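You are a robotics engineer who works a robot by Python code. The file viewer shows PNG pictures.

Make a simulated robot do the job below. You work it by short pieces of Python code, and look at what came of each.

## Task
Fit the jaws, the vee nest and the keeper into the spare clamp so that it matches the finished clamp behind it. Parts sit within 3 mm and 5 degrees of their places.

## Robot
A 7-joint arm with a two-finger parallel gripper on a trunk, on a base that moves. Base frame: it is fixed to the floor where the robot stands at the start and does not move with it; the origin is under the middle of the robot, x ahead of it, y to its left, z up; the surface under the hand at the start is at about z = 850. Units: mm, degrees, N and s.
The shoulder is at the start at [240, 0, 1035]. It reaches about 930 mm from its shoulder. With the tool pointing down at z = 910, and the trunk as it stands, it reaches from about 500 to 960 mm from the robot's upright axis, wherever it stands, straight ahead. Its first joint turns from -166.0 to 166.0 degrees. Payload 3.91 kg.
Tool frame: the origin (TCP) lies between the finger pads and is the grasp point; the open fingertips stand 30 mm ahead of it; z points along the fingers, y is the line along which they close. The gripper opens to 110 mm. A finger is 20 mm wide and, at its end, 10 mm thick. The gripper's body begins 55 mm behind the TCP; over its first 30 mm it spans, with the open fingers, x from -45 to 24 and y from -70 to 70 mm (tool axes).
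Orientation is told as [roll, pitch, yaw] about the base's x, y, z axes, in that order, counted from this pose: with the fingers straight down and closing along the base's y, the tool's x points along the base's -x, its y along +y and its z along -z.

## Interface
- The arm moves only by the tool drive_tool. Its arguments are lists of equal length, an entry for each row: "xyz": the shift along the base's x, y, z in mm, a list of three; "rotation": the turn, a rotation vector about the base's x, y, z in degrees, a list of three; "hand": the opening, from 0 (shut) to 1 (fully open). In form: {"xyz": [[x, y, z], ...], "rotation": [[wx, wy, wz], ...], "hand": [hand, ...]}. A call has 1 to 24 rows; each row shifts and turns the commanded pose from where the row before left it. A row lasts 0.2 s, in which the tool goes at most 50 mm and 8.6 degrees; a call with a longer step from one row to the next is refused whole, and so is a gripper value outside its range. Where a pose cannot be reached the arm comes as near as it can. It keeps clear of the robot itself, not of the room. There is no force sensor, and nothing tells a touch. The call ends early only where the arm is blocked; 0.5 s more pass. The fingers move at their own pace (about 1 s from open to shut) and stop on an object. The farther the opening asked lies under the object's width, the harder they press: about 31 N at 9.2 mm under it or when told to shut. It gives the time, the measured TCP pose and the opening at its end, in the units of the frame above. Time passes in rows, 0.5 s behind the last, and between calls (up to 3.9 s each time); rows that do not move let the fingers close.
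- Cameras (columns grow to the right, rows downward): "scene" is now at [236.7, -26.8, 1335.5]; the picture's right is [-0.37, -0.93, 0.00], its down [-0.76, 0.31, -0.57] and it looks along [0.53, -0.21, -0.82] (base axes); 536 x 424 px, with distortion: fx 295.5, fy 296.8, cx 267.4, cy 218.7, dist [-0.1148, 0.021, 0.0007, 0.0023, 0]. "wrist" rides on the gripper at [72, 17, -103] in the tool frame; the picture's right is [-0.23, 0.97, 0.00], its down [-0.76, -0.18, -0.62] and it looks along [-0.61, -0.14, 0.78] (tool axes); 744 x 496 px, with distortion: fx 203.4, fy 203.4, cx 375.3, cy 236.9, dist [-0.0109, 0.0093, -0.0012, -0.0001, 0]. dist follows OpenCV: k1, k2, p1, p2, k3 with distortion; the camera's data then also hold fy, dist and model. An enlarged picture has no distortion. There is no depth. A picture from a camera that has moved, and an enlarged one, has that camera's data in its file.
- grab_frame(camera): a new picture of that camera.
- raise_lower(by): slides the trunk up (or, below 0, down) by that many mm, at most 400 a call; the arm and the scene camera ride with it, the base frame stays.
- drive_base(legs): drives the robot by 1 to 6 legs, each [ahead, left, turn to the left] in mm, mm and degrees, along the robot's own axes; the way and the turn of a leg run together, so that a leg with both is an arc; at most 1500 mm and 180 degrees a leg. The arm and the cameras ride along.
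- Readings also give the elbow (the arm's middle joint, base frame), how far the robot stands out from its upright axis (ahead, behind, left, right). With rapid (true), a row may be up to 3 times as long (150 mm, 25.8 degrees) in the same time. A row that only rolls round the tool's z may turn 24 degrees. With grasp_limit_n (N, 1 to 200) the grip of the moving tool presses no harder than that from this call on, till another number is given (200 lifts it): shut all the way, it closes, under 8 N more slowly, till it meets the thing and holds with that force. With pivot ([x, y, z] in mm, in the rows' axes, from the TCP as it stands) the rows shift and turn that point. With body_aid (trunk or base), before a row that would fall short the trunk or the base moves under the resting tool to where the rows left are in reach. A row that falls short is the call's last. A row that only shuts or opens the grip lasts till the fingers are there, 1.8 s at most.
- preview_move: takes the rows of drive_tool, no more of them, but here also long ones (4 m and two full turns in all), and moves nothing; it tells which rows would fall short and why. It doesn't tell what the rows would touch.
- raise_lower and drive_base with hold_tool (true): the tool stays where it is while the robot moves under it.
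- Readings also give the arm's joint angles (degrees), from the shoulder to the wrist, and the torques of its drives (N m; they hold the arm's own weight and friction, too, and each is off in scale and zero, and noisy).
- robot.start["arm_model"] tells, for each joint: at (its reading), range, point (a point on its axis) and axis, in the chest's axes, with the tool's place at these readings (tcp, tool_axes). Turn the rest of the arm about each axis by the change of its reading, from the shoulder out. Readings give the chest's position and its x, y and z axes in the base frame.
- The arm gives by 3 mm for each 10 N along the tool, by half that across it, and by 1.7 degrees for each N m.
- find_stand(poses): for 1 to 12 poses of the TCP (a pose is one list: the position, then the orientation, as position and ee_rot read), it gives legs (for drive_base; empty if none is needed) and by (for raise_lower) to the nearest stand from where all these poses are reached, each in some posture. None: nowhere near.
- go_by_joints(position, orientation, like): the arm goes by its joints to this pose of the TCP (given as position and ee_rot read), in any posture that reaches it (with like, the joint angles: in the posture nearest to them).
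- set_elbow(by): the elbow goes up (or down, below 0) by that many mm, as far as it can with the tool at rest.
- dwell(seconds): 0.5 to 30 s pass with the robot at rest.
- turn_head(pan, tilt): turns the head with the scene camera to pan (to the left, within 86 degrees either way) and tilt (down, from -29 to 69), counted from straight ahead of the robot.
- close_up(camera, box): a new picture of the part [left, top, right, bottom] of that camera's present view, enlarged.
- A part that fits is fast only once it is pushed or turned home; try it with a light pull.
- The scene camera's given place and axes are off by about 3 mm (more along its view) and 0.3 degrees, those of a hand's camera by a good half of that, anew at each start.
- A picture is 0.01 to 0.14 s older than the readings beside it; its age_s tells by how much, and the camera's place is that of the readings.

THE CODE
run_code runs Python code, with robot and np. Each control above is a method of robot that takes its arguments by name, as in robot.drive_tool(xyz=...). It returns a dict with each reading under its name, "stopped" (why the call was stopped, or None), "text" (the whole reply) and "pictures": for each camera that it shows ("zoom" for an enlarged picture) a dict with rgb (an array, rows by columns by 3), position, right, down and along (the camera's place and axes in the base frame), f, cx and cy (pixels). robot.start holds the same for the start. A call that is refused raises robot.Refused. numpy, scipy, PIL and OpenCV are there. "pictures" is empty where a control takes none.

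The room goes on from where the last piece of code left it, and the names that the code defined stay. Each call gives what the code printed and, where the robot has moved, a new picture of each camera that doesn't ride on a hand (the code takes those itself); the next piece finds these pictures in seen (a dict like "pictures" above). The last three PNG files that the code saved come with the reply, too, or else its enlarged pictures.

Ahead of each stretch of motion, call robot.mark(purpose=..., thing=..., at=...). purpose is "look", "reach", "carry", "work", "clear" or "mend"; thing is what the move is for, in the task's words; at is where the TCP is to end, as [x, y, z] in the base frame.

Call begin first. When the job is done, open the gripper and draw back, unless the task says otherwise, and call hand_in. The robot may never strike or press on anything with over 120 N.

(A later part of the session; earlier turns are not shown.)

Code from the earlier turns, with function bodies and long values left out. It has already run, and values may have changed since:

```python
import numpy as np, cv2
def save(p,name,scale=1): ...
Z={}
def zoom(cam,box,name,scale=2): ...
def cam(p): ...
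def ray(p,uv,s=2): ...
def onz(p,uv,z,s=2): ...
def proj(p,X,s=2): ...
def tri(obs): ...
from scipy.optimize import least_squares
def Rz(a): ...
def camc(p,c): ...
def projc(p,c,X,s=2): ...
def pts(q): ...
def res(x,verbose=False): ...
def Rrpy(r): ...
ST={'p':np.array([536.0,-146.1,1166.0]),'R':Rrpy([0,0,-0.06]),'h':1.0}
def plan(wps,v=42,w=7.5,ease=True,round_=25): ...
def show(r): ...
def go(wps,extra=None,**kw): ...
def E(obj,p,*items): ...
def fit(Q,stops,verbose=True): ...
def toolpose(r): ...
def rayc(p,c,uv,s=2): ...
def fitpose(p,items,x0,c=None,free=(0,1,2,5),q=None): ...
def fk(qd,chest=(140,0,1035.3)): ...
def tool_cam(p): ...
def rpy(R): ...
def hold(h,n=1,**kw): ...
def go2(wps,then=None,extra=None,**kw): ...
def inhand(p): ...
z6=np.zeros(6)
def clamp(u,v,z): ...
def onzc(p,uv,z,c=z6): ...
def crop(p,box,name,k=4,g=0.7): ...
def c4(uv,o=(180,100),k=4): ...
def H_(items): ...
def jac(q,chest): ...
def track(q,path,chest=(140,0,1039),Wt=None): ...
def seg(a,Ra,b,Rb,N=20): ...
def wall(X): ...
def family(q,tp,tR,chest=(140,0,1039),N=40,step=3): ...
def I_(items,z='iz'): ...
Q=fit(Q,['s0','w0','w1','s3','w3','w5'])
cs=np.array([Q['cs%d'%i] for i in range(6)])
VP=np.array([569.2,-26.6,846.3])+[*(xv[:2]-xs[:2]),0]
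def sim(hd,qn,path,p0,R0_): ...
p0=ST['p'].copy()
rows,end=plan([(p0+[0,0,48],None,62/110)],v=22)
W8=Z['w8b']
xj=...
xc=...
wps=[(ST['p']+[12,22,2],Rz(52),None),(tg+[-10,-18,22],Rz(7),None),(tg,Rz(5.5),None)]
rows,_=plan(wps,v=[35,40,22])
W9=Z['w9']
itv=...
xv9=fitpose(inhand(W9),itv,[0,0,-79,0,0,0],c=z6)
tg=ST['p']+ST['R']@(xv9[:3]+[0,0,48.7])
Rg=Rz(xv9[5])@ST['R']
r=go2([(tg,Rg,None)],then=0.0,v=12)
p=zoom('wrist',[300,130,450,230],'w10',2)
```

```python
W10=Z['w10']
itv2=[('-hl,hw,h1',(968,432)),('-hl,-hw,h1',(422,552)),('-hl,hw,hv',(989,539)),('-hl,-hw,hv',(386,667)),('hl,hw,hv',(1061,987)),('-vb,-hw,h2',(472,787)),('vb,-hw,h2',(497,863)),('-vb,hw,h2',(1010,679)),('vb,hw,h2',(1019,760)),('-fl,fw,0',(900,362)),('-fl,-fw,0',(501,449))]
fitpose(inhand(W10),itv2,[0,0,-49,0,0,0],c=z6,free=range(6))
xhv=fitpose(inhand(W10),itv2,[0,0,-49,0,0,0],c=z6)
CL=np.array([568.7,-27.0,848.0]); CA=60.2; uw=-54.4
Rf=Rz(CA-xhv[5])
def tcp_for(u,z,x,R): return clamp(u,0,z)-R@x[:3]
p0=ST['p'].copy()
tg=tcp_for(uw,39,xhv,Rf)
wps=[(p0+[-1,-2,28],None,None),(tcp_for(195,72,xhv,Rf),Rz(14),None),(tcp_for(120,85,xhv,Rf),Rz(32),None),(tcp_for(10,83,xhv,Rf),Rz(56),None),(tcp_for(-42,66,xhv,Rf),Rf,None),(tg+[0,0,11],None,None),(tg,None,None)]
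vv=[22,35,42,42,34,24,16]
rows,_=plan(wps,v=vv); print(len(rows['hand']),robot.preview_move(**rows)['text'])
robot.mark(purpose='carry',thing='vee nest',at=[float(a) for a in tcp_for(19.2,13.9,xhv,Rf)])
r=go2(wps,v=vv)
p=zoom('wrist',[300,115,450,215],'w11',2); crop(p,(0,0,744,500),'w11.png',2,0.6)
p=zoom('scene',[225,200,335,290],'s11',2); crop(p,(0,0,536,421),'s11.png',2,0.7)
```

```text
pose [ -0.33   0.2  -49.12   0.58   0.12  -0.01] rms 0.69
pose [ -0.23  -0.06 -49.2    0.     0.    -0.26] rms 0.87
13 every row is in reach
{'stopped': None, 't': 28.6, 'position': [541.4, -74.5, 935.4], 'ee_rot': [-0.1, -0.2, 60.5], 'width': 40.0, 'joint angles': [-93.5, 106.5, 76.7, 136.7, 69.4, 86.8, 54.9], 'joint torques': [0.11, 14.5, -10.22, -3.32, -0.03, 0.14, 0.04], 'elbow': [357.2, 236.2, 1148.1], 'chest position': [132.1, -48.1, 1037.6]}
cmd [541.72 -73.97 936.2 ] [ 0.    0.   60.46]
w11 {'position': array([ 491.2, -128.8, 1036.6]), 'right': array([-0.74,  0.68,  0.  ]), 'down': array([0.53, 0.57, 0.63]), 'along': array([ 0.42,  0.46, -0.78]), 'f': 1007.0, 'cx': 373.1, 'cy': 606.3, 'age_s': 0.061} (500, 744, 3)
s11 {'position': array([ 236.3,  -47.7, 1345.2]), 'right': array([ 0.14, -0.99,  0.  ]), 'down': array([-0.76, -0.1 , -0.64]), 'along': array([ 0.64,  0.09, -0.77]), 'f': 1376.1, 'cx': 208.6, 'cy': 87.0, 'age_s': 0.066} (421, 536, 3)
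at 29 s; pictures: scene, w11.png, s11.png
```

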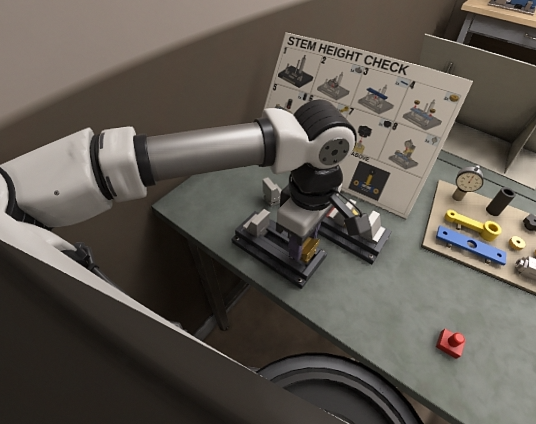

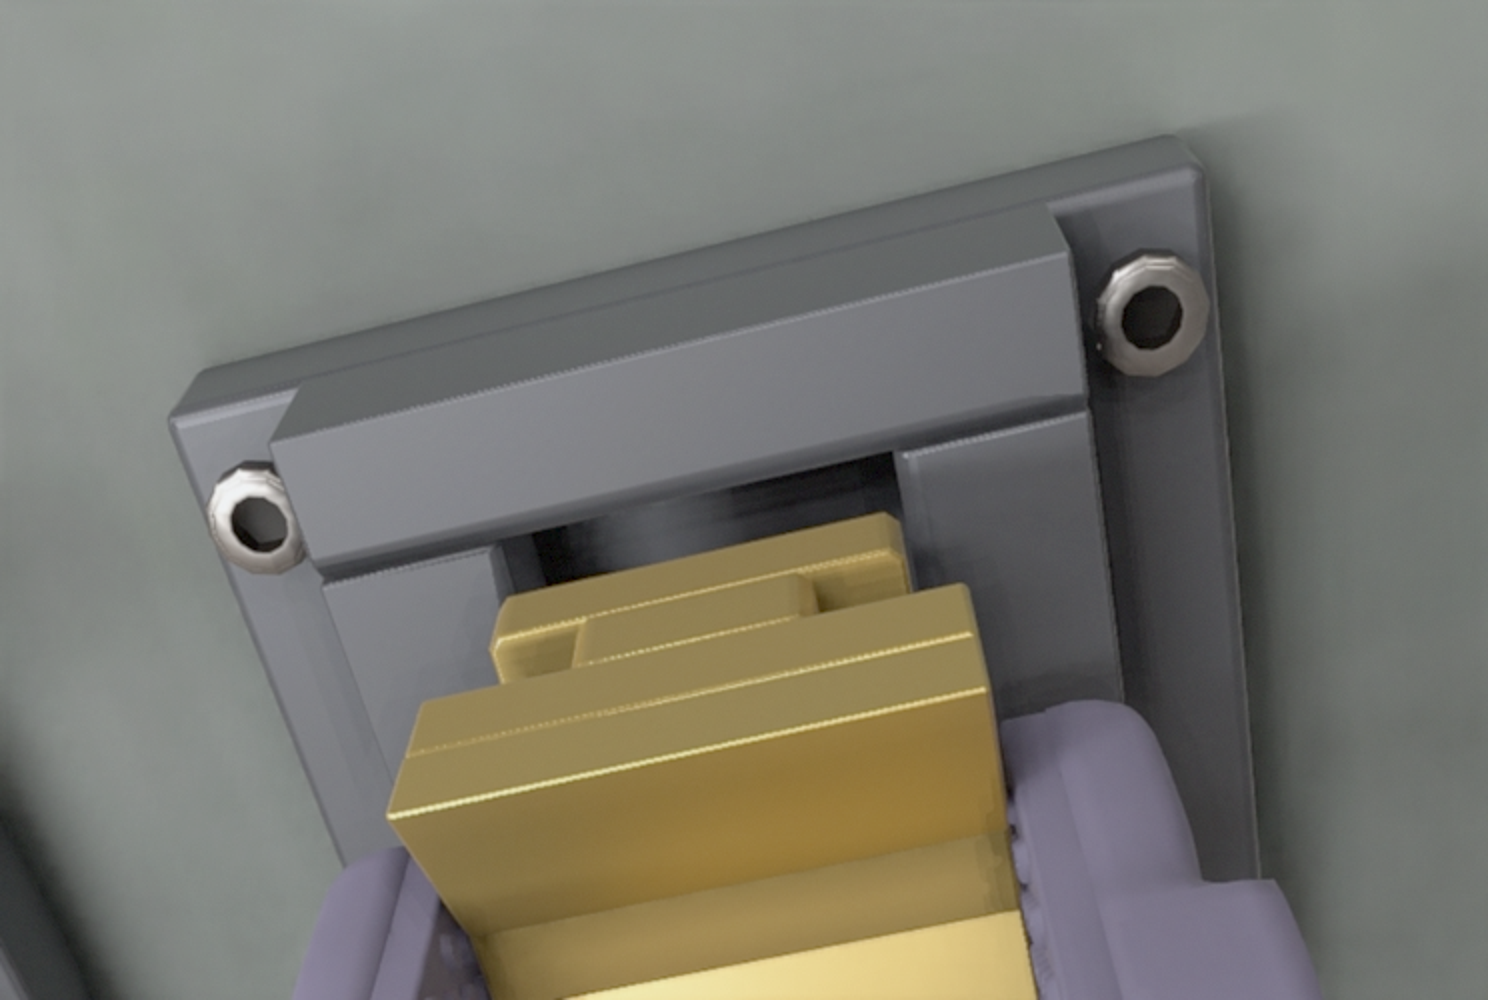

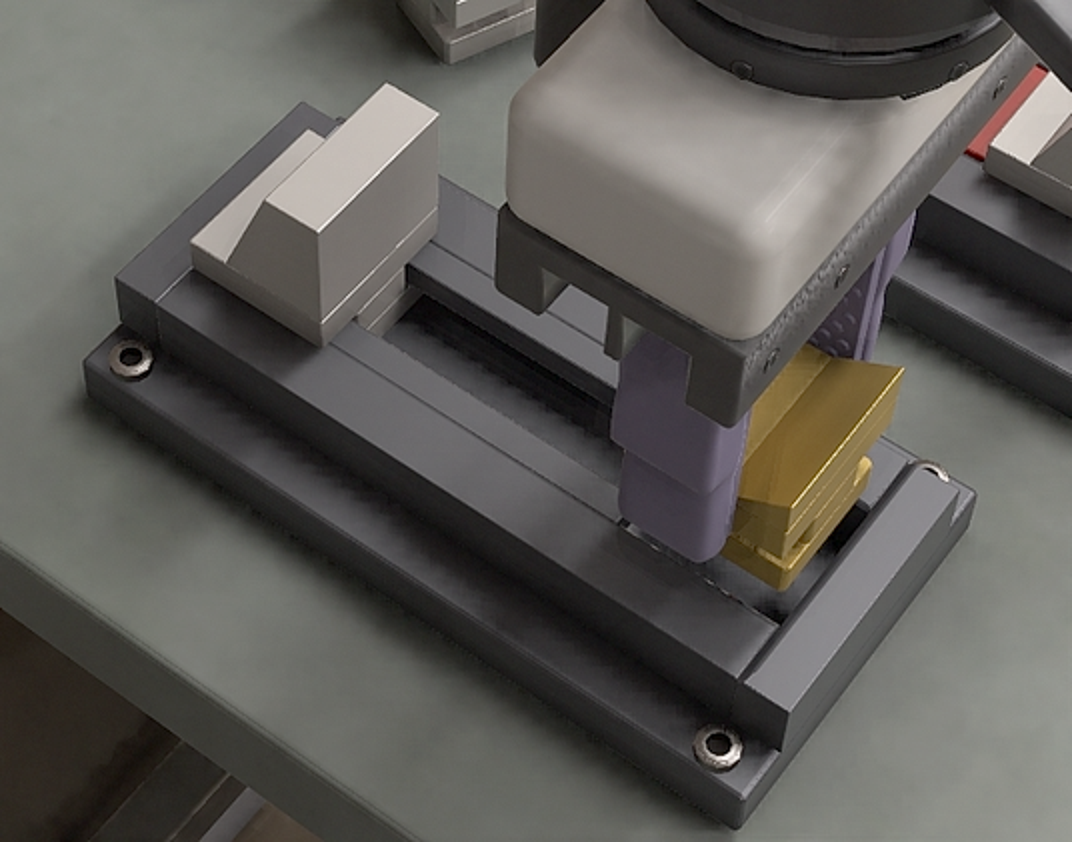

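```python
def joint(Wp,wc,wp,Sp,sc_,sp,x0p,x0c):
    Wh=inhand(Wp)
    def L_(it): return np.array([eval(e,{},Q) for e,uv in it],float),np.array([uv for e,uv in it],float)
    a,b,c,d=L_(wc),L_(wp),L_(sc_),L_(sp)
    def f(x):
        Rc=Rz(x[3]); tc=x[:3]; Rp=Rz(x[7]); tp=x[4:7]   # clamp in hand; part in clamp
        Rs=Rz(x[11]); ts=x[8:11]
        r=[projc(Wh,z6,a[0]@Rc.T+tc)-a[1],projc(Wh,z6,(b[0]@Rp.T+tp)@Rc.T+tc)-b[1],
           projc(Sp,cs,c[0]@Rs.T+ts)-c[1],projc(Sp,cs,(d[0]@Rp.T+tp)@Rs.T+ts)-d[1]]
        return np.concatenate([k.ravel() for k in r])/2
    s=least_squares(f,[*x0c,0,*x0p,0,567,-28,848.8,60.2],loss='soft_l1')
    print('clamp in hand',s.x[:4],'PART in clamp',s.x[4:8],'clamp by scene',s.x[8:],'rms',np.sqrt(np.mean(s.fun**2)).round(2)); return s.x
wc=[('-L,Wd,zt',(1070,251)),('-L,-Wd,zt',(270,443)),('-L,Wd,zb',(1046,201)),('-su,sv,zs',(1151,317)),('-su,-sv,zs',(259,524)),('-L,Wb,0',(1175,132)),('-L,-Wb,0',(202,370)),('-L,Wb,zb',(1204,167)),('-L,-Wb,zb',(167,417))]
wp=[('-hl,hw,h1',(966,581)),('-hl,-hw,h1',(422,702)),('-hl,hw,hv',(989,688)),('-hl,-hw,hv',(387,817)),('-vb,-hw,h2',(472,937)),('-vb,hw,h2',(1010,829)),('vb,hw,h2',(1019,911)),('-fl,fw,0',(897,510)),('-fl,-fw,0',(504,597))]
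sc_=[('L,Wd,zt',(115,277)),('L,-Wd,zt',(304,102)),('-L,Wd,zt',(787,713)),('-L,-Wd,zt',(959,489)),('su,sv,zs',(131,357)),('-su,sv,zs',(719,746)),('-L,Wb,0',(737,830)),('-L,Wd,zb',(780,752))]
sp=[('-hl,hw,hv',(789,507)),('-hl,-hw,hv',(905,367)),('-hl,hw,h1',(782,560)),('-fl,fw,0',(783,591)),('-hl,hw,h2',(786,533))]
xx=joint(Z['w11'],wc,wp,Z['s11'],sc_,sp,[-54,0,39],[54,0,-88])
xj=fitpose(Z['s11'],[('-hl,hw,hj',(317,234)),('-hl,-hw,hj',(439,114)),('-hl+jt,-hw,hj',(387,84)),('-hl+jt,hw,hj',(265,201)),('hl,hw,h2',(190,242)),('hl,-hw,h2',(309,129)),('-hl,hw,h1',(322,347))],[595,20,xx[10]+13.9,0,0,60],c=cs,free=(0,1,5))
print('jaw 1',Rz(-xx[11])@(xj[:3]-xx[8:11]),xj[5]-xx[11])
```

```text
clamp in hand [ 54.44  -0.22 -87.98  -0.28] PART in clamp [-54.65  -0.11  38.83   0.09] clamp by scene [568.09 -27.35 848.28  60.1 ] rms 0.77
pose [594.96  20.66 862.18   0.     0.    60.03] rms 0.42
jaw 1 [55.02  0.64 13.9 ] -0.07307969954283067
at 29 s; pictures: none, as the robot has not moved
```

```python
def insert(now,u_end,press=1.0,over=0.7):
    p0=ST['p'].copy(); Rc=Rz(CA)
    a=p0+Rc@[uw-now[0],-now[1],-5]; b=p0+Rc@[uw-now[0],-now[1],13.9-now[2]-press]
    rows,end=plan([(a,None,None),(b,None,None)],v=[6,8]); keep=dict(ST); ST['p']=end[0]
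    L=u_end-uw+over
    if L>25: r2,end=plan([(b+Rc@[7,0,0],None,None),(b+Rc@[L-6,0,0],None,None),(b+Rc@[L,0,0],None,None)],v=[5,16,5])
    else: r2,end=plan([(b+Rc@[L,0,0],None,None)],v=5)
    ST.update(keep)
    rows={'xyz':rows['xyz']+[[0,0,0]]+r2['xyz'],'rotation':rows['rotation']+[[0,0,0]]+r2['rotation'],'hand':rows['hand']+[ST['h']]+r2['hand']}
    print(np.array(rows['xyz'])@Rc)
    r=robot.drive_tool(**rows); ST['p']=end[0]; ST['r']=r; show(r); print('cmd',ST['p'])
    if r['stopped']: print(r['text'])
    return r
r=insert(xx[4:7],19.3)
p=zoom('wrist',[280,70,480,260],'w12',2); crop(p,(0,0,744,500),'w12.png',2,0.6)
p=zoom('scene',[225,200,335,290],'s12',2); crop(p,(0,0,536,421),'s12.png',2,0.7)
```

```text
[[ 0.15  0.07 -2.87]
 [ 0.11  0.05 -6.95]
 [ 0.    0.   -7.67]
 [ 0.    0.   -5.75]
 [ 0.    0.   -2.68]
 [ 0.    0.    0.  ]
 [ 2.44  0.    0.  ]
 [ 5.57  0.    0.  ]
 [15.61 -0.    0.  ]
 [15.61 -0.    0.  ]
 [15.61  0.    0.  ]
 [14.21 -0.    0.  ]
 [ 3.66  0.    0.  ]
 [ 1.71 -0.    0.  ]]
{'stopped': None, 't': 31.8, 'position': [578.4, -9.3, 909.9], 'ee_rot': [-0.2, -0.1, 60.5], 'width': 40.0, 'joint angles': [-98.7, 103.0, 82.4, 130.1, 75.4, 87.2, 67.5], 'joint torques': [-0.4, 16.32, -8.78, -2.41, 0.46, 0.27, -0.12], 'elbow': [328.7, 254.9, 1123.6], 'chest position': [131.5, -48.3, 1037.7]}
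cmd [578.73  -9.13 910.27]
w12 {'position': array([ 526.7,  -63.4, 1013.1]), 'right': array([-0.74,  0.68, -0.  ]), 'down': array([0.53, 0.58, 0.62]), 'along': array([ 0.43,  0.46, -0.78]), 'f': 534.9, 'cx': 359.5, 'cy': 439.1, 'age_s': 0.075} (500, 744, 3)
s12 {'position': array([ 235.6,  -48. , 1345.4]), 'right': array([ 0.14, -0.99, -0.  ]), 'down': array([-0.76, -0.1 , -0.64]), 'along': array([ 0.64,  0.09, -0.77]), 'f': 1376.1, 'cx': 208.6, 'cy': 87.0, 'age_s': 0.08} (421, 536, 3)
at 32 s; pictures: scene, w12.png, s12.png
```

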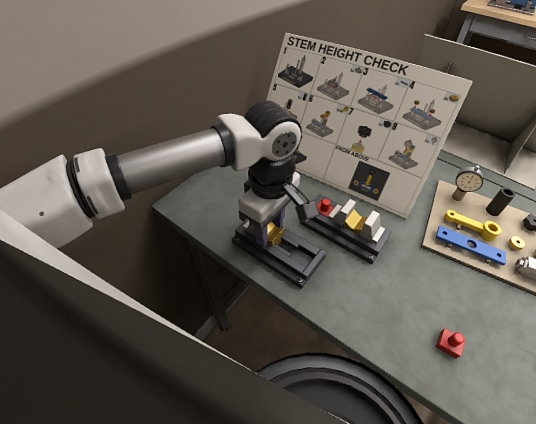

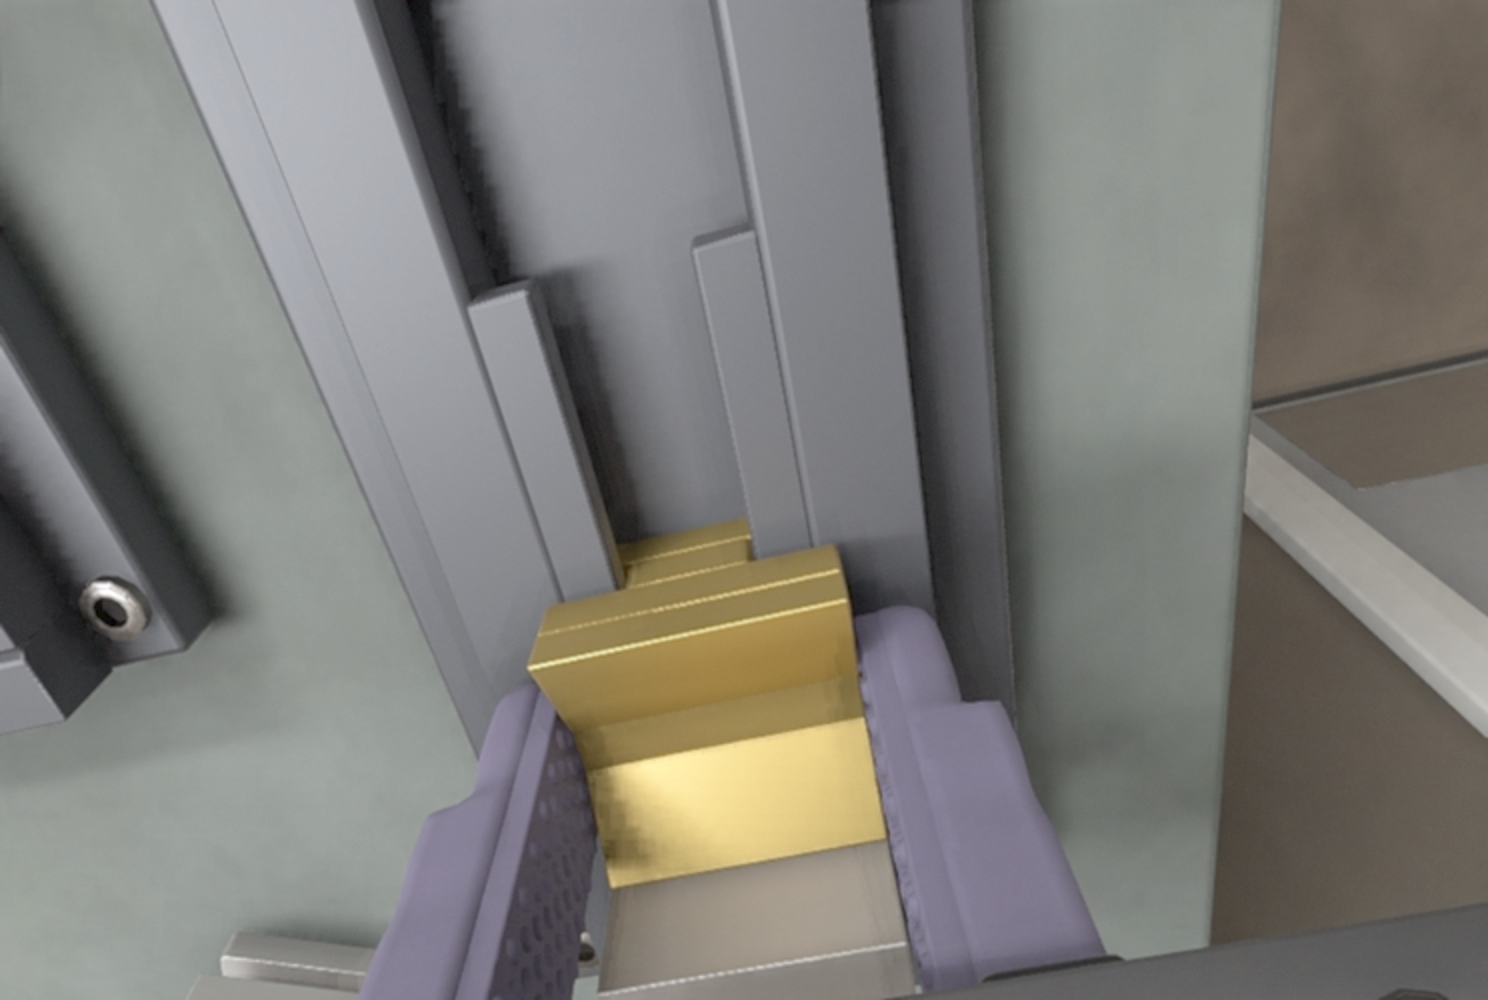

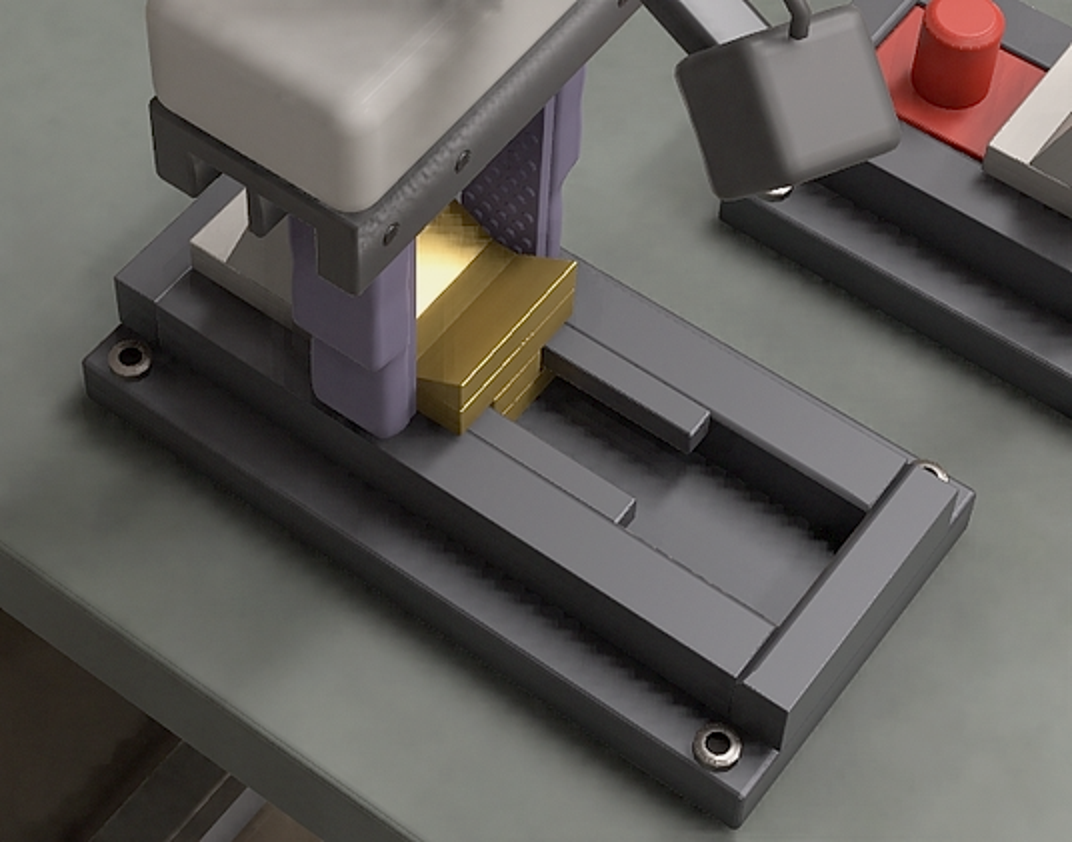

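```python
S12=Z['s12']
sc12=[(e,(u-1,v-0.5)) for e,(u,v) in sc_]
xs=fitpose(S12,sc12,[568,-27.3,848.3,0,0,60.1],c=cs)
xv=fitpose(S12,[('-hl,hw,hv',(462,388)),('-hl,-hw,hv',(578,262)),('-hl,hw,h1',(461,435)),('-hl,hw,h2',(462,411)),('-hl,-hw,h1',(574,312))],[578,-10,xs[2]+13.9,0,0,60],c=cs,free=(0,1,5))
now=Rz(-xs[5])@(xv[:3]-xs[:3]); print('vee',now,xv[5]-xs[5])
assert abs(now[0]-19.1)<1.0
AP=np.array([703.8,-1.8,848.5]); Ra=Rz(127.37)
tg=AP+Rz(-52.63)@[-4,0,97]
p0=ST['p'].copy()
robot.mark(purpose='clear',thing='vee nest',at=[float(a) for a in p0+[0,0,46]])
rows,end=plan([(p0+[0,0,46],None,62/110)],v=24)
rows={'xyz':[[0,0,0]]+rows['xyz'],'rotation':[[0,0,0]]+rows['rotation'],'hand':[62/110]*(1+len(rows['hand']))}
r=robot.drive_tool(**rows); ST['p'],ST['R'],ST['h']=end; show(r)
robot.mark(purpose='reach',thing='second jaw',at=[float(a) for a in tg-[0,0,43]])
wps=[(ST['p']+[14,1,7],Rz(68),None),(tg+[-12,-1,14],Rz(121),None),(tg,Ra,None)]
r=go2(wps,v=[30,40,20],w=8.3)
p=zoom('wrist',[300,130,450,230],'w13',2)
p=zoom('scene',[225,165,335,290],'s13',2); crop(p,(0,0,536,421),'s13.png',2,0.7)
```

```text
pose [567.66 -27.43 848.86   0.     0.    60.08] rms 0.42
pose [576.77 -10.88 862.76   0.     0.    60.22] rms 0.44
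vee [18.88  0.36 13.9 ] 0.1421653253477615
{'stopped': None, 't': 33.7, 'position': [577.4, -8.6, 957.1], 'ee_rot': [-0.2, -0.1, 60.5], 'width': 62.1, 'joint angles': [-99.2, 105.6, 76.3, 127.9, 69.5, 90.7, 68.8], 'joint torques': [0.12, 16.06, -9.58, -2.91, -0.1, 0.28, 0.01], 'elbow': [323.2, 252.2, 1142.5], 'chest position': [131.8, -48.1, 1037.6]}
{'stopped': None, 't': 36.0, 'position': [700.5, 1.2, 944.4], 'ee_rot': [0.2, 0.0, 127.2], 'width': 62.1, 'joint angles': [-84.4, 108.9, 88.1, 104.7, 71.0, 87.1, 12.6], 'joint torques': [-0.03, 18.88, -11.26, -2.23, 0.02, 0.05, -0.01], 'elbow': [405.1, 211.6, 1157.3], 'chest position': [131.3, -48.9, 1038.8]}
cmd [701.37   1.38 945.5 ] [  0.     0.   127.37]
w13 {'position': array([ 731.5,  -64.6, 1047.9]), 'right': array([-0.91, -0.41,  0.  ]), 'down': array([-0.32,  0.71,  0.62]), 'along': array([-0.26,  0.57, -0.78]), 'f': 1007.0, 'cx': 373.1, 'cy': 531.8, 'age_s': 0.088} (500, 744, 3)
s13 {'position': array([ 236. ,  -47.7, 1346.4]), 'right': array([ 0.14, -0.99,  0.  ]), 'down': array([-0.76, -0.1 , -0.64]), 'along': array([ 0.64,  0.09, -0.77]), 'f': 989.9, 'cx': 225.3, 'cy': 180.8, 'age_s': 0.093} (421, 536, 3)
at 36 s; pictures: scene, w13.png, s13.png
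```

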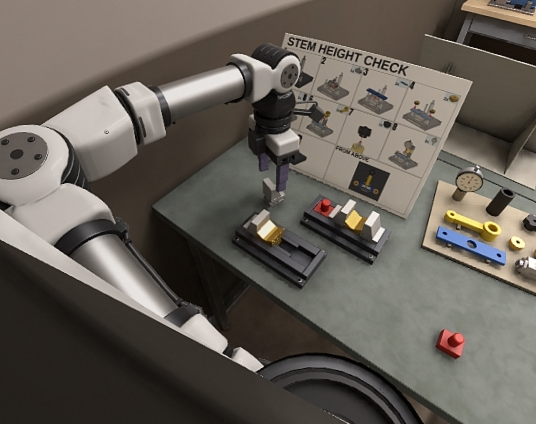

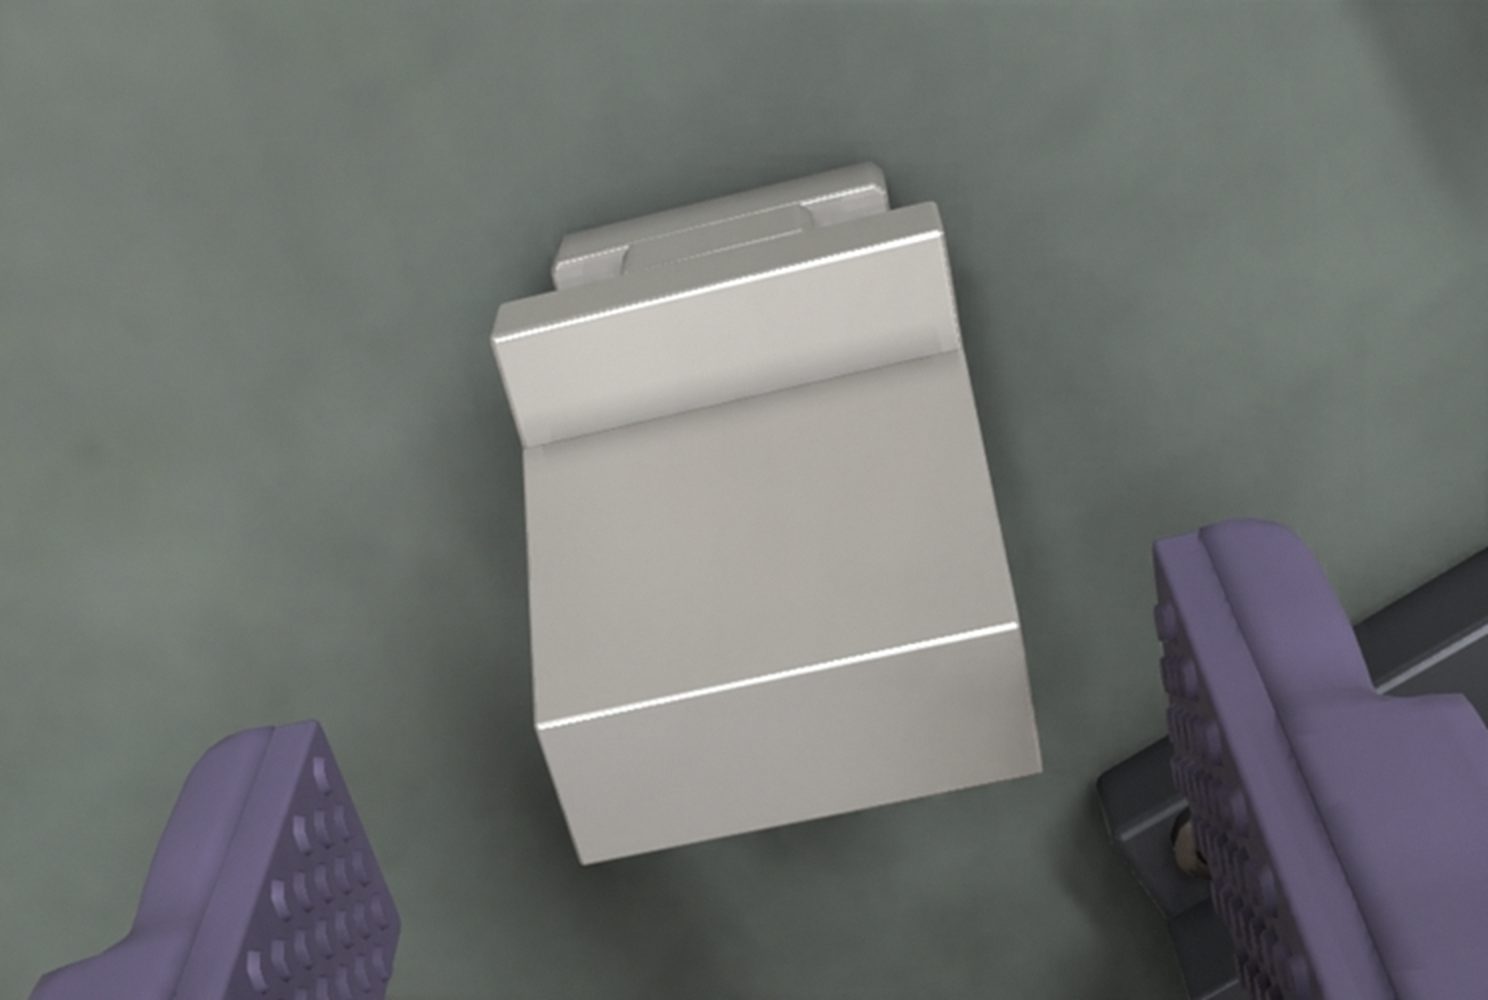

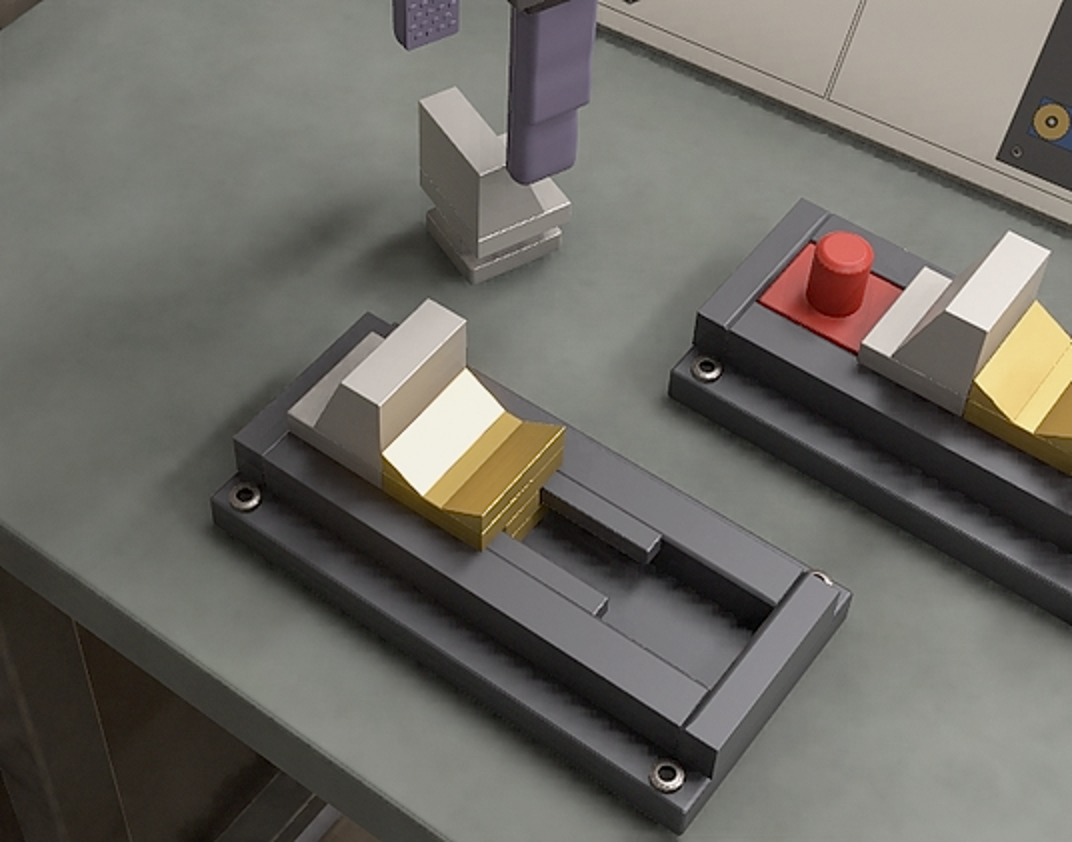

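```python
W13=Z['w13']
ita=[('-hl,hw,h1',(937,200)),('-hl,-hw,h1',(499,304)),('-hl,hw,h2',(945,232)),('-hl,-hw,h2',(490,340)),('hl-jb,hw,h2',(961,348)),('hl-jb,-hw,h2',(522,448)),('hl-jt,hw,hj',(1019,625)),('hl-jt,-hw,hj',(535,726)),('hl,hw,hj',(1042,771)),('hl,-hw,hj',(582,865)),('-fl,fw,0',(880,160)),('-fl,-fw,0',(562,236))]
fitpose(inhand(W13),ita,[-4,0,-97,0,0,0],c=z6,free=range(6))
xa=fitpose(inhand(W13),ita,[-4,0,-97,0,0,0],c=z6)
assert np.abs(xa[:2]-[-4,0]).max()<4
tg=ST['p']+ST['R']@(xa[:3]+[4,0,54]); Rg=Rz(xa[5])@ST['R']; print(tg)
r=go2([(tg+[0,0,22],Rg,None),(tg,Rg,None)],then=0.0,v=16)
p=zoom('wrist',[300,120,460,240],'w14',2)
```

```text
pose [ -2.1    1.64 -96.85  -0.07  -0.03  -0.04] rms 0.91
pose [ -2.1    1.68 -96.89   0.     0.     0.  ] rms 0.9
[698.88   1.87 902.61]
{'stopped': None, 't': 38.4, 'position': [697.3, 2.5, 901.6], 'ee_rot': [0.1, 0.1, 127.5], 'width': 39.7, 'joint angles': [-84.3, 106.1, 92.0, 106.9, 74.9, 83.6, 11.0], 'joint torques': [0.32, 19.52, -11.2, -1.97, -0.04, 0.18, -0.05], 'elbow': [405.0, 212.7, 1137.4], 'chest position': [131.3, -48.9, 1038.8]}
cmd [698.88   1.87 902.61] [  0.     0.   127.37]
w14 {'position': array([ 729.3,  -66.2, 1004.3]), 'right': array([-0.91, -0.41,  0.  ]), 'down': array([-0.32,  0.71,  0.62]), 'along': array([-0.26,  0.57, -0.78]), 'f': 846.7, 'cx': 352.1, 'cy': 486.9, 'age_s': 0.086} (500, 744, 3)
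at 38 s; pictures: scene, w14.png
```

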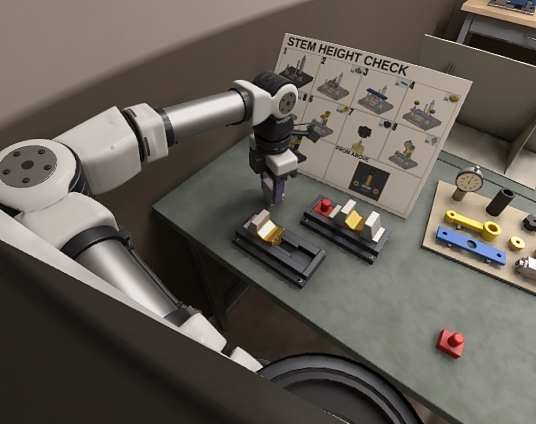

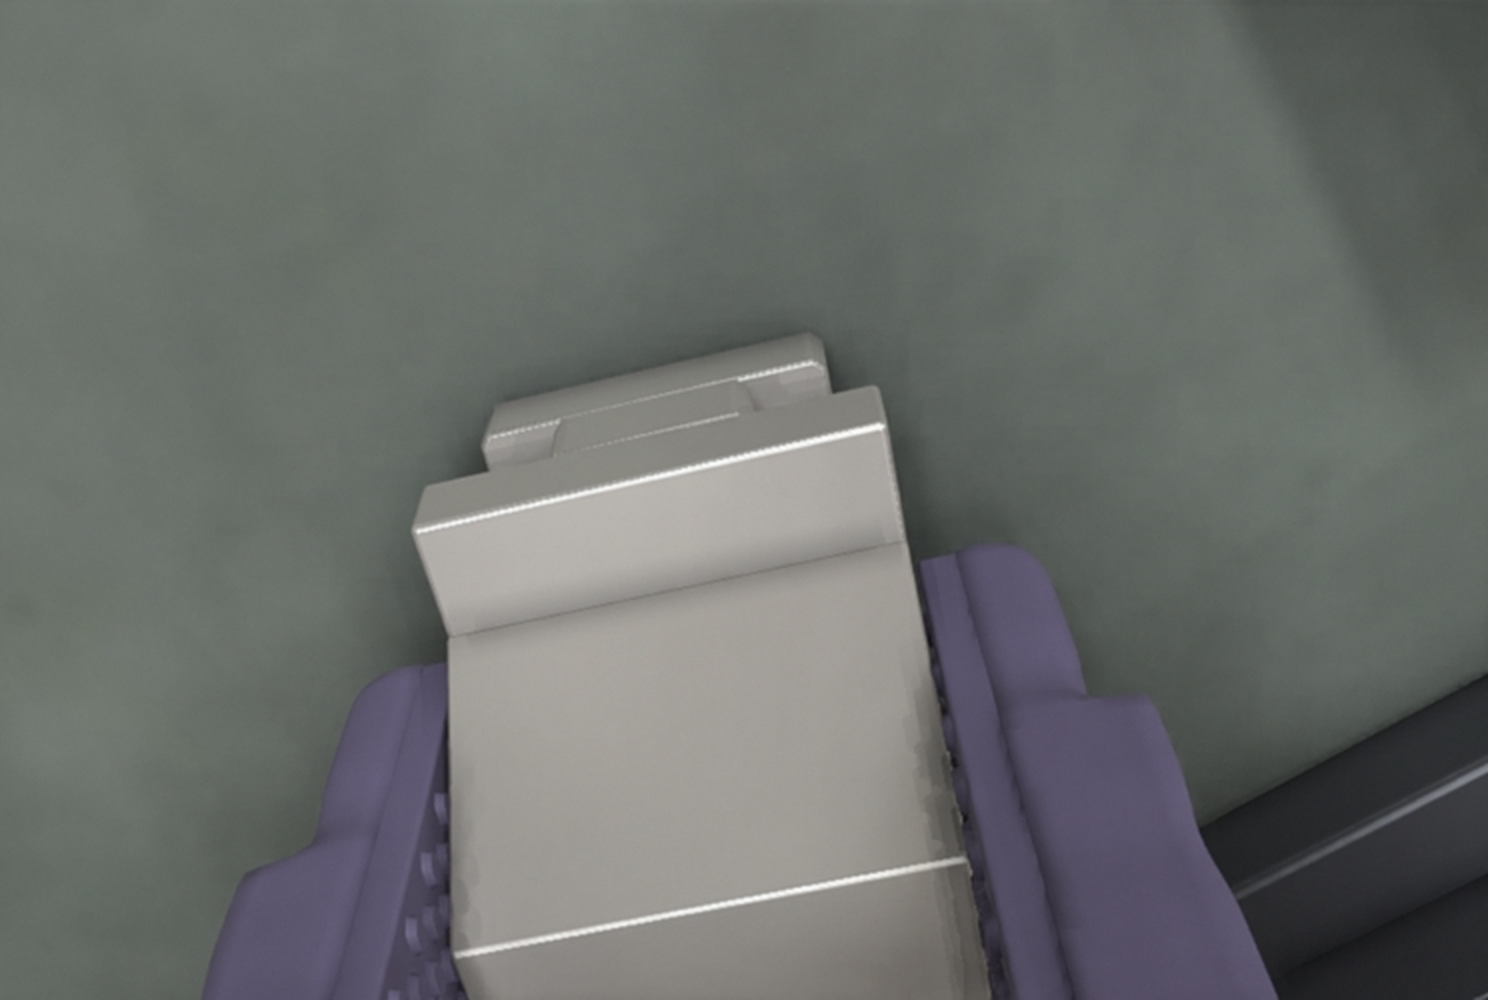

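```python
W14=Z['w14']
ita2=[('-hl,hw,h1',(880,384)),('-hl,-hw,h1',(425,487)),('-hl,hw,h2',(888,425)),('-hl,-hw,h2',(411,530)),('hl-jb,hw,h2',(907,540)),('hl-jb,-hw,h2',(447,637)),('hl-jt,hw,hj',(968,859)),('hl-jt,-hw,hj',(452,956)),('-fl,fw,0',(820,330)),('-fl,-fw,0',(494,404))]
xha=fitpose(inhand(W14),ita2,[-4,0,-54,0,0,0],c=z6)
CL=np.array([568.65,-27.2,848.1])
Rf=Rz(CA-xha[5]); p0=ST['p'].copy(); tg=tcp_for(uw,39,xha,Rf)
def tcp_uv(u,v,z,x,R): return clamp(u,v,z)-R@x[:3]
wps=[(p0+[0,0,30],Rz(126),None),(tcp_uv(72,-90,66,xha,Rf),Rz(112),None),(tcp_uv(0,-42,72,xha,Rf),Rz(80),None),(tcp_uv(-46,-7,62,xha,Rf),Rz(62),None),(tg+[0,0,10],Rf,None),(tg,None,None)]
vv=[22,35,42,36,22,16]
rows,_=plan(wps,v=vv,w=8.3); print(len(rows['hand']),robot.preview_move(**rows)['text'])
robot.mark(purpose='carry',thing='second jaw',at=[float(a) for a in tcp_for(-17.2,13.9,xha,Rf)])
r=go2(wps,v=vv,w=8.3)
p=zoom('wrist',[300,115,450,215],'w15',2); crop(p,(0,0,744,500),'w15.png',2,0.6)
p=zoom('scene',[225,200,335,290],'s15',2); crop(p,(0,0,536,421),'s15.png',2,0.7)
```

```text
pose [ -3.63  -0.05 -53.64   0.     0.    -0.17] rms 0.86
12 every row is in reach
{'stopped': None, 't': 41.1, 'position': [542.2, -71.9, 940.3], 'ee_rot': [-0.2, -0.3, 60.3], 'width': 39.7, 'joint angles': [-92.9, 103.0, 75.1, 136.2, 70.6, 90.6, 54.5], 'joint torques': [0.44, 14.65, -9.7, -2.71, -0.03, 0.11, -0.07], 'elbow': [361.5, 242.1, 1128.0], 'chest position': [131.4, -49.0, 1038.8]}
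cmd [543.36 -71.22 940.74] [ 0.    0.   60.37]
w15 {'position': array([ 491.5, -124.6, 1042.9]), 'right': array([-0.73,  0.68, -0.  ]), 'down': array([0.53, 0.57, 0.63]), 'along': array([ 0.43,  0.46, -0.78]), 'f': 1007.0, 'cx': 373.1, 'cy': 606.3, 'age_s': 0.084} (500, 744, 3)
s15 {'position': array([ 236.1,  -47.8, 1346.4]), 'right': array([ 0.14, -0.99, -0.  ]), 'down': array([-0.76, -0.1 , -0.64]), 'along': array([ 0.64,  0.09, -0.77]), 'f': 1376.1, 'cx': 208.6, 'cy': 87.0, 'age_s': 0.089} (421, 536, 3)
at 41 s; pictures: scene, w15.png, s15.png
```

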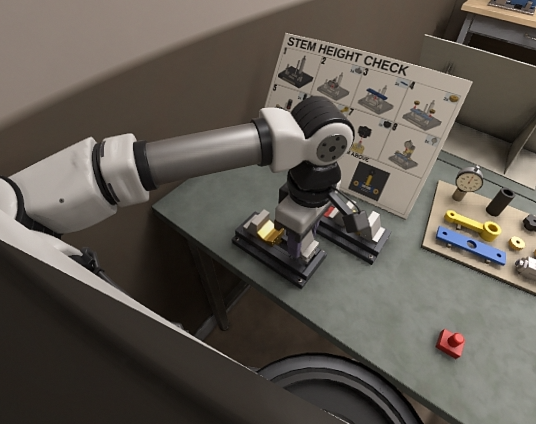

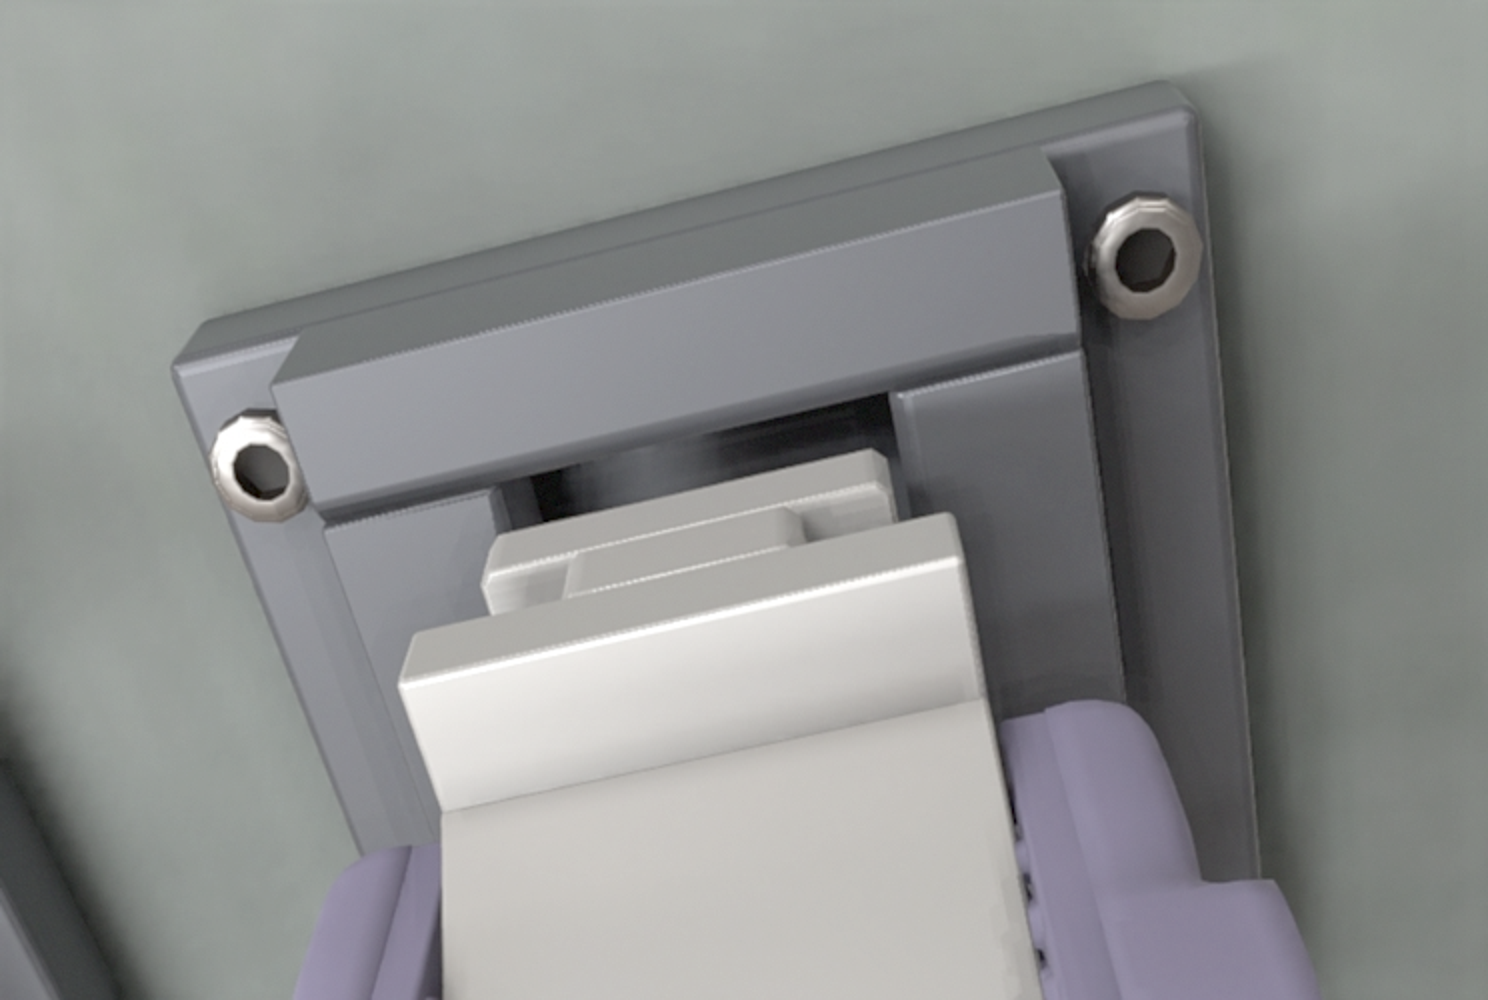

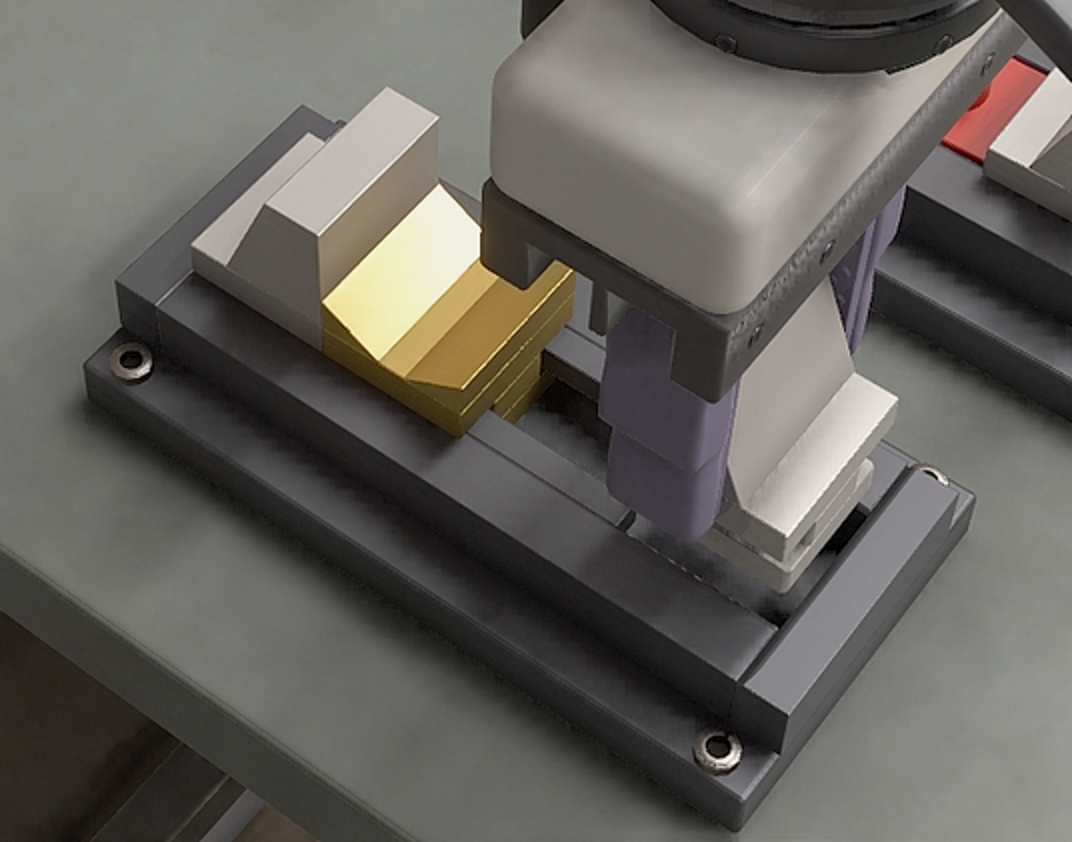

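```python
wc=[('-L,Wd,zt',(1062,189)),('-L,-Wd,zt',(271,385)),('-L,Wd,zb',(1040,146)),('-su,sv,zs',(1144,259)),('-su,-sv,zs',(261,471)),('-L,Wb,0',(1169,77)),('-L,-Wb,0',(204,321)),('-L,Wb,zb',(1197,107)),('-L,-Wb,zb',(170,366))]
wp=[('-hl,hw,h1',(953,510)),('-hl,-hw,h1',(413,634)),('-hl,hw,h2',(962,559)),('-hl,-hw,h2',(398,685)),('hl-jb,hw,h2',(987,697)),('hl-jb,-hw,h2',(441,812)),('-fl,fw,0',(882,446)),('-fl,-fw,0',(496,535))]
sc15=[('L,Wd,zt',(116,280)),('L,-Wd,zt',(304,105)),('-L,Wd,zt',(787,716)),('-L,-Wd,zt',(959,492)),('su,sv,zs',(131,360)),('-su,sv,zs',(718,749)),('-L,Wb,0',(737,833)),('-L,Wd,zb',(780,755))]
sp=[('-hl,hw,h2',(786,536)),('-hl,-hw,h2',(898,398)),('-hl,hw,h1',(782,563)),('-fl,fw,0',(783,594)),('hl-jb,hw,h2',(743,509)),('hl-jb,-hw,h2',(854,372))]
xx=joint(Z['w15'],wc,wp,Z['s15'],sc15,sp,[-54,0,39],[51,0,-92])
assert abs(xx[4]-uw)<1.5 and abs(xx[5])<1.5 and abs(xx[7])<0.7
r=insert(xx[4:7],-16.8)
p=zoom('wrist',[280,70,480,260],'w16',2); crop(p,(0,0,744,500),'w16.png',2,0.6)
p=zoom('scene',[225,200,335,290],'s16',2); crop(p,(0,0,536,421),'s16.png',2,0.7)
p=zoom('scene',[405,308,495,379],'s16k',2); crop(p,(0,0,536,421),'s16k.png',2,0.8)
```

```text
clamp in hand [ 51.19   0.56 -92.17  -0.06] PART in clamp [-54.74  -0.7   38.37   0.04] clamp by scene [567.91 -27.43 848.35  60.07] rms 0.73
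[[ 0.19  0.39 -2.8 ]
 [ 0.15  0.31 -6.79]
 [ 0.    0.   -7.56]
 [ 0.    0.   -5.67]
 [ 0.    0.   -2.65]
 [ 0.    0.    0.  ]
 [ 2.27 -0.    0.  ]
 [ 4.54  0.    0.  ]
 [14.14 -0.    0.  ]
 [12.34 -0.    0.  ]
 [ 3.41  0.    0.  ]
 [ 1.59 -0.    0.  ]]
{'stopped': None, 't': 43.9, 'position': [562.5, -38.3, 915.4], 'ee_rot': [-0.2, 0.0, 60.5], 'width': 39.7, 'joint angles': [-96.2, 100.4, 79.7, 133.7, 75.5, 90.0, 61.0], 'joint torques': [-0.59, 14.7, -8.34, -1.21, 0.13, 0.61, 0.06], 'elbow': [345.2, 254.3, 1109.1], 'chest position': [131.2, -49.0, 1038.8]}
cmd [561.95 -37.35 915.27]
w16 {'position': array([ 511. ,  -92.2, 1017.9]), 'right': array([-0.74,  0.68, -0.  ]), 'down': array([0.53, 0.58, 0.62]), 'along': array([ 0.43,  0.46, -0.78]), 'f': 534.9, 'cx': 359.5, 'cy': 439.1, 'age_s': 0.081} (500, 744, 3)
s16 {'position': array([ 235.8,  -47.9, 1346.4]), 'right': array([ 0.14, -0.99, -0.  ]), 'down': array([-0.76, -0.1 , -0.64]), 'along': array([ 0.64,  0.09, -0.77]), 'f': 1376.1, 'cx': 208.6, 'cy': 87.0, 'age_s': 0.087} (421, 536, 3)
s16k {'position': array([ 235.8,  -47.9, 1346.4]), 'right': array([ 0.14, -0.99, -0.  ]), 'down': array([-0.76, -0.1 , -0.64]), 'along': array([ 0.64,  0.09, -0.77]), 'f': 1460.3, 'cx': -701.8, 'cy': -451.2, 'age_s': 0.087} (421, 536, 3)
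at 44 s; pictures: scene, w16.png, s16.png, s16k.png
```

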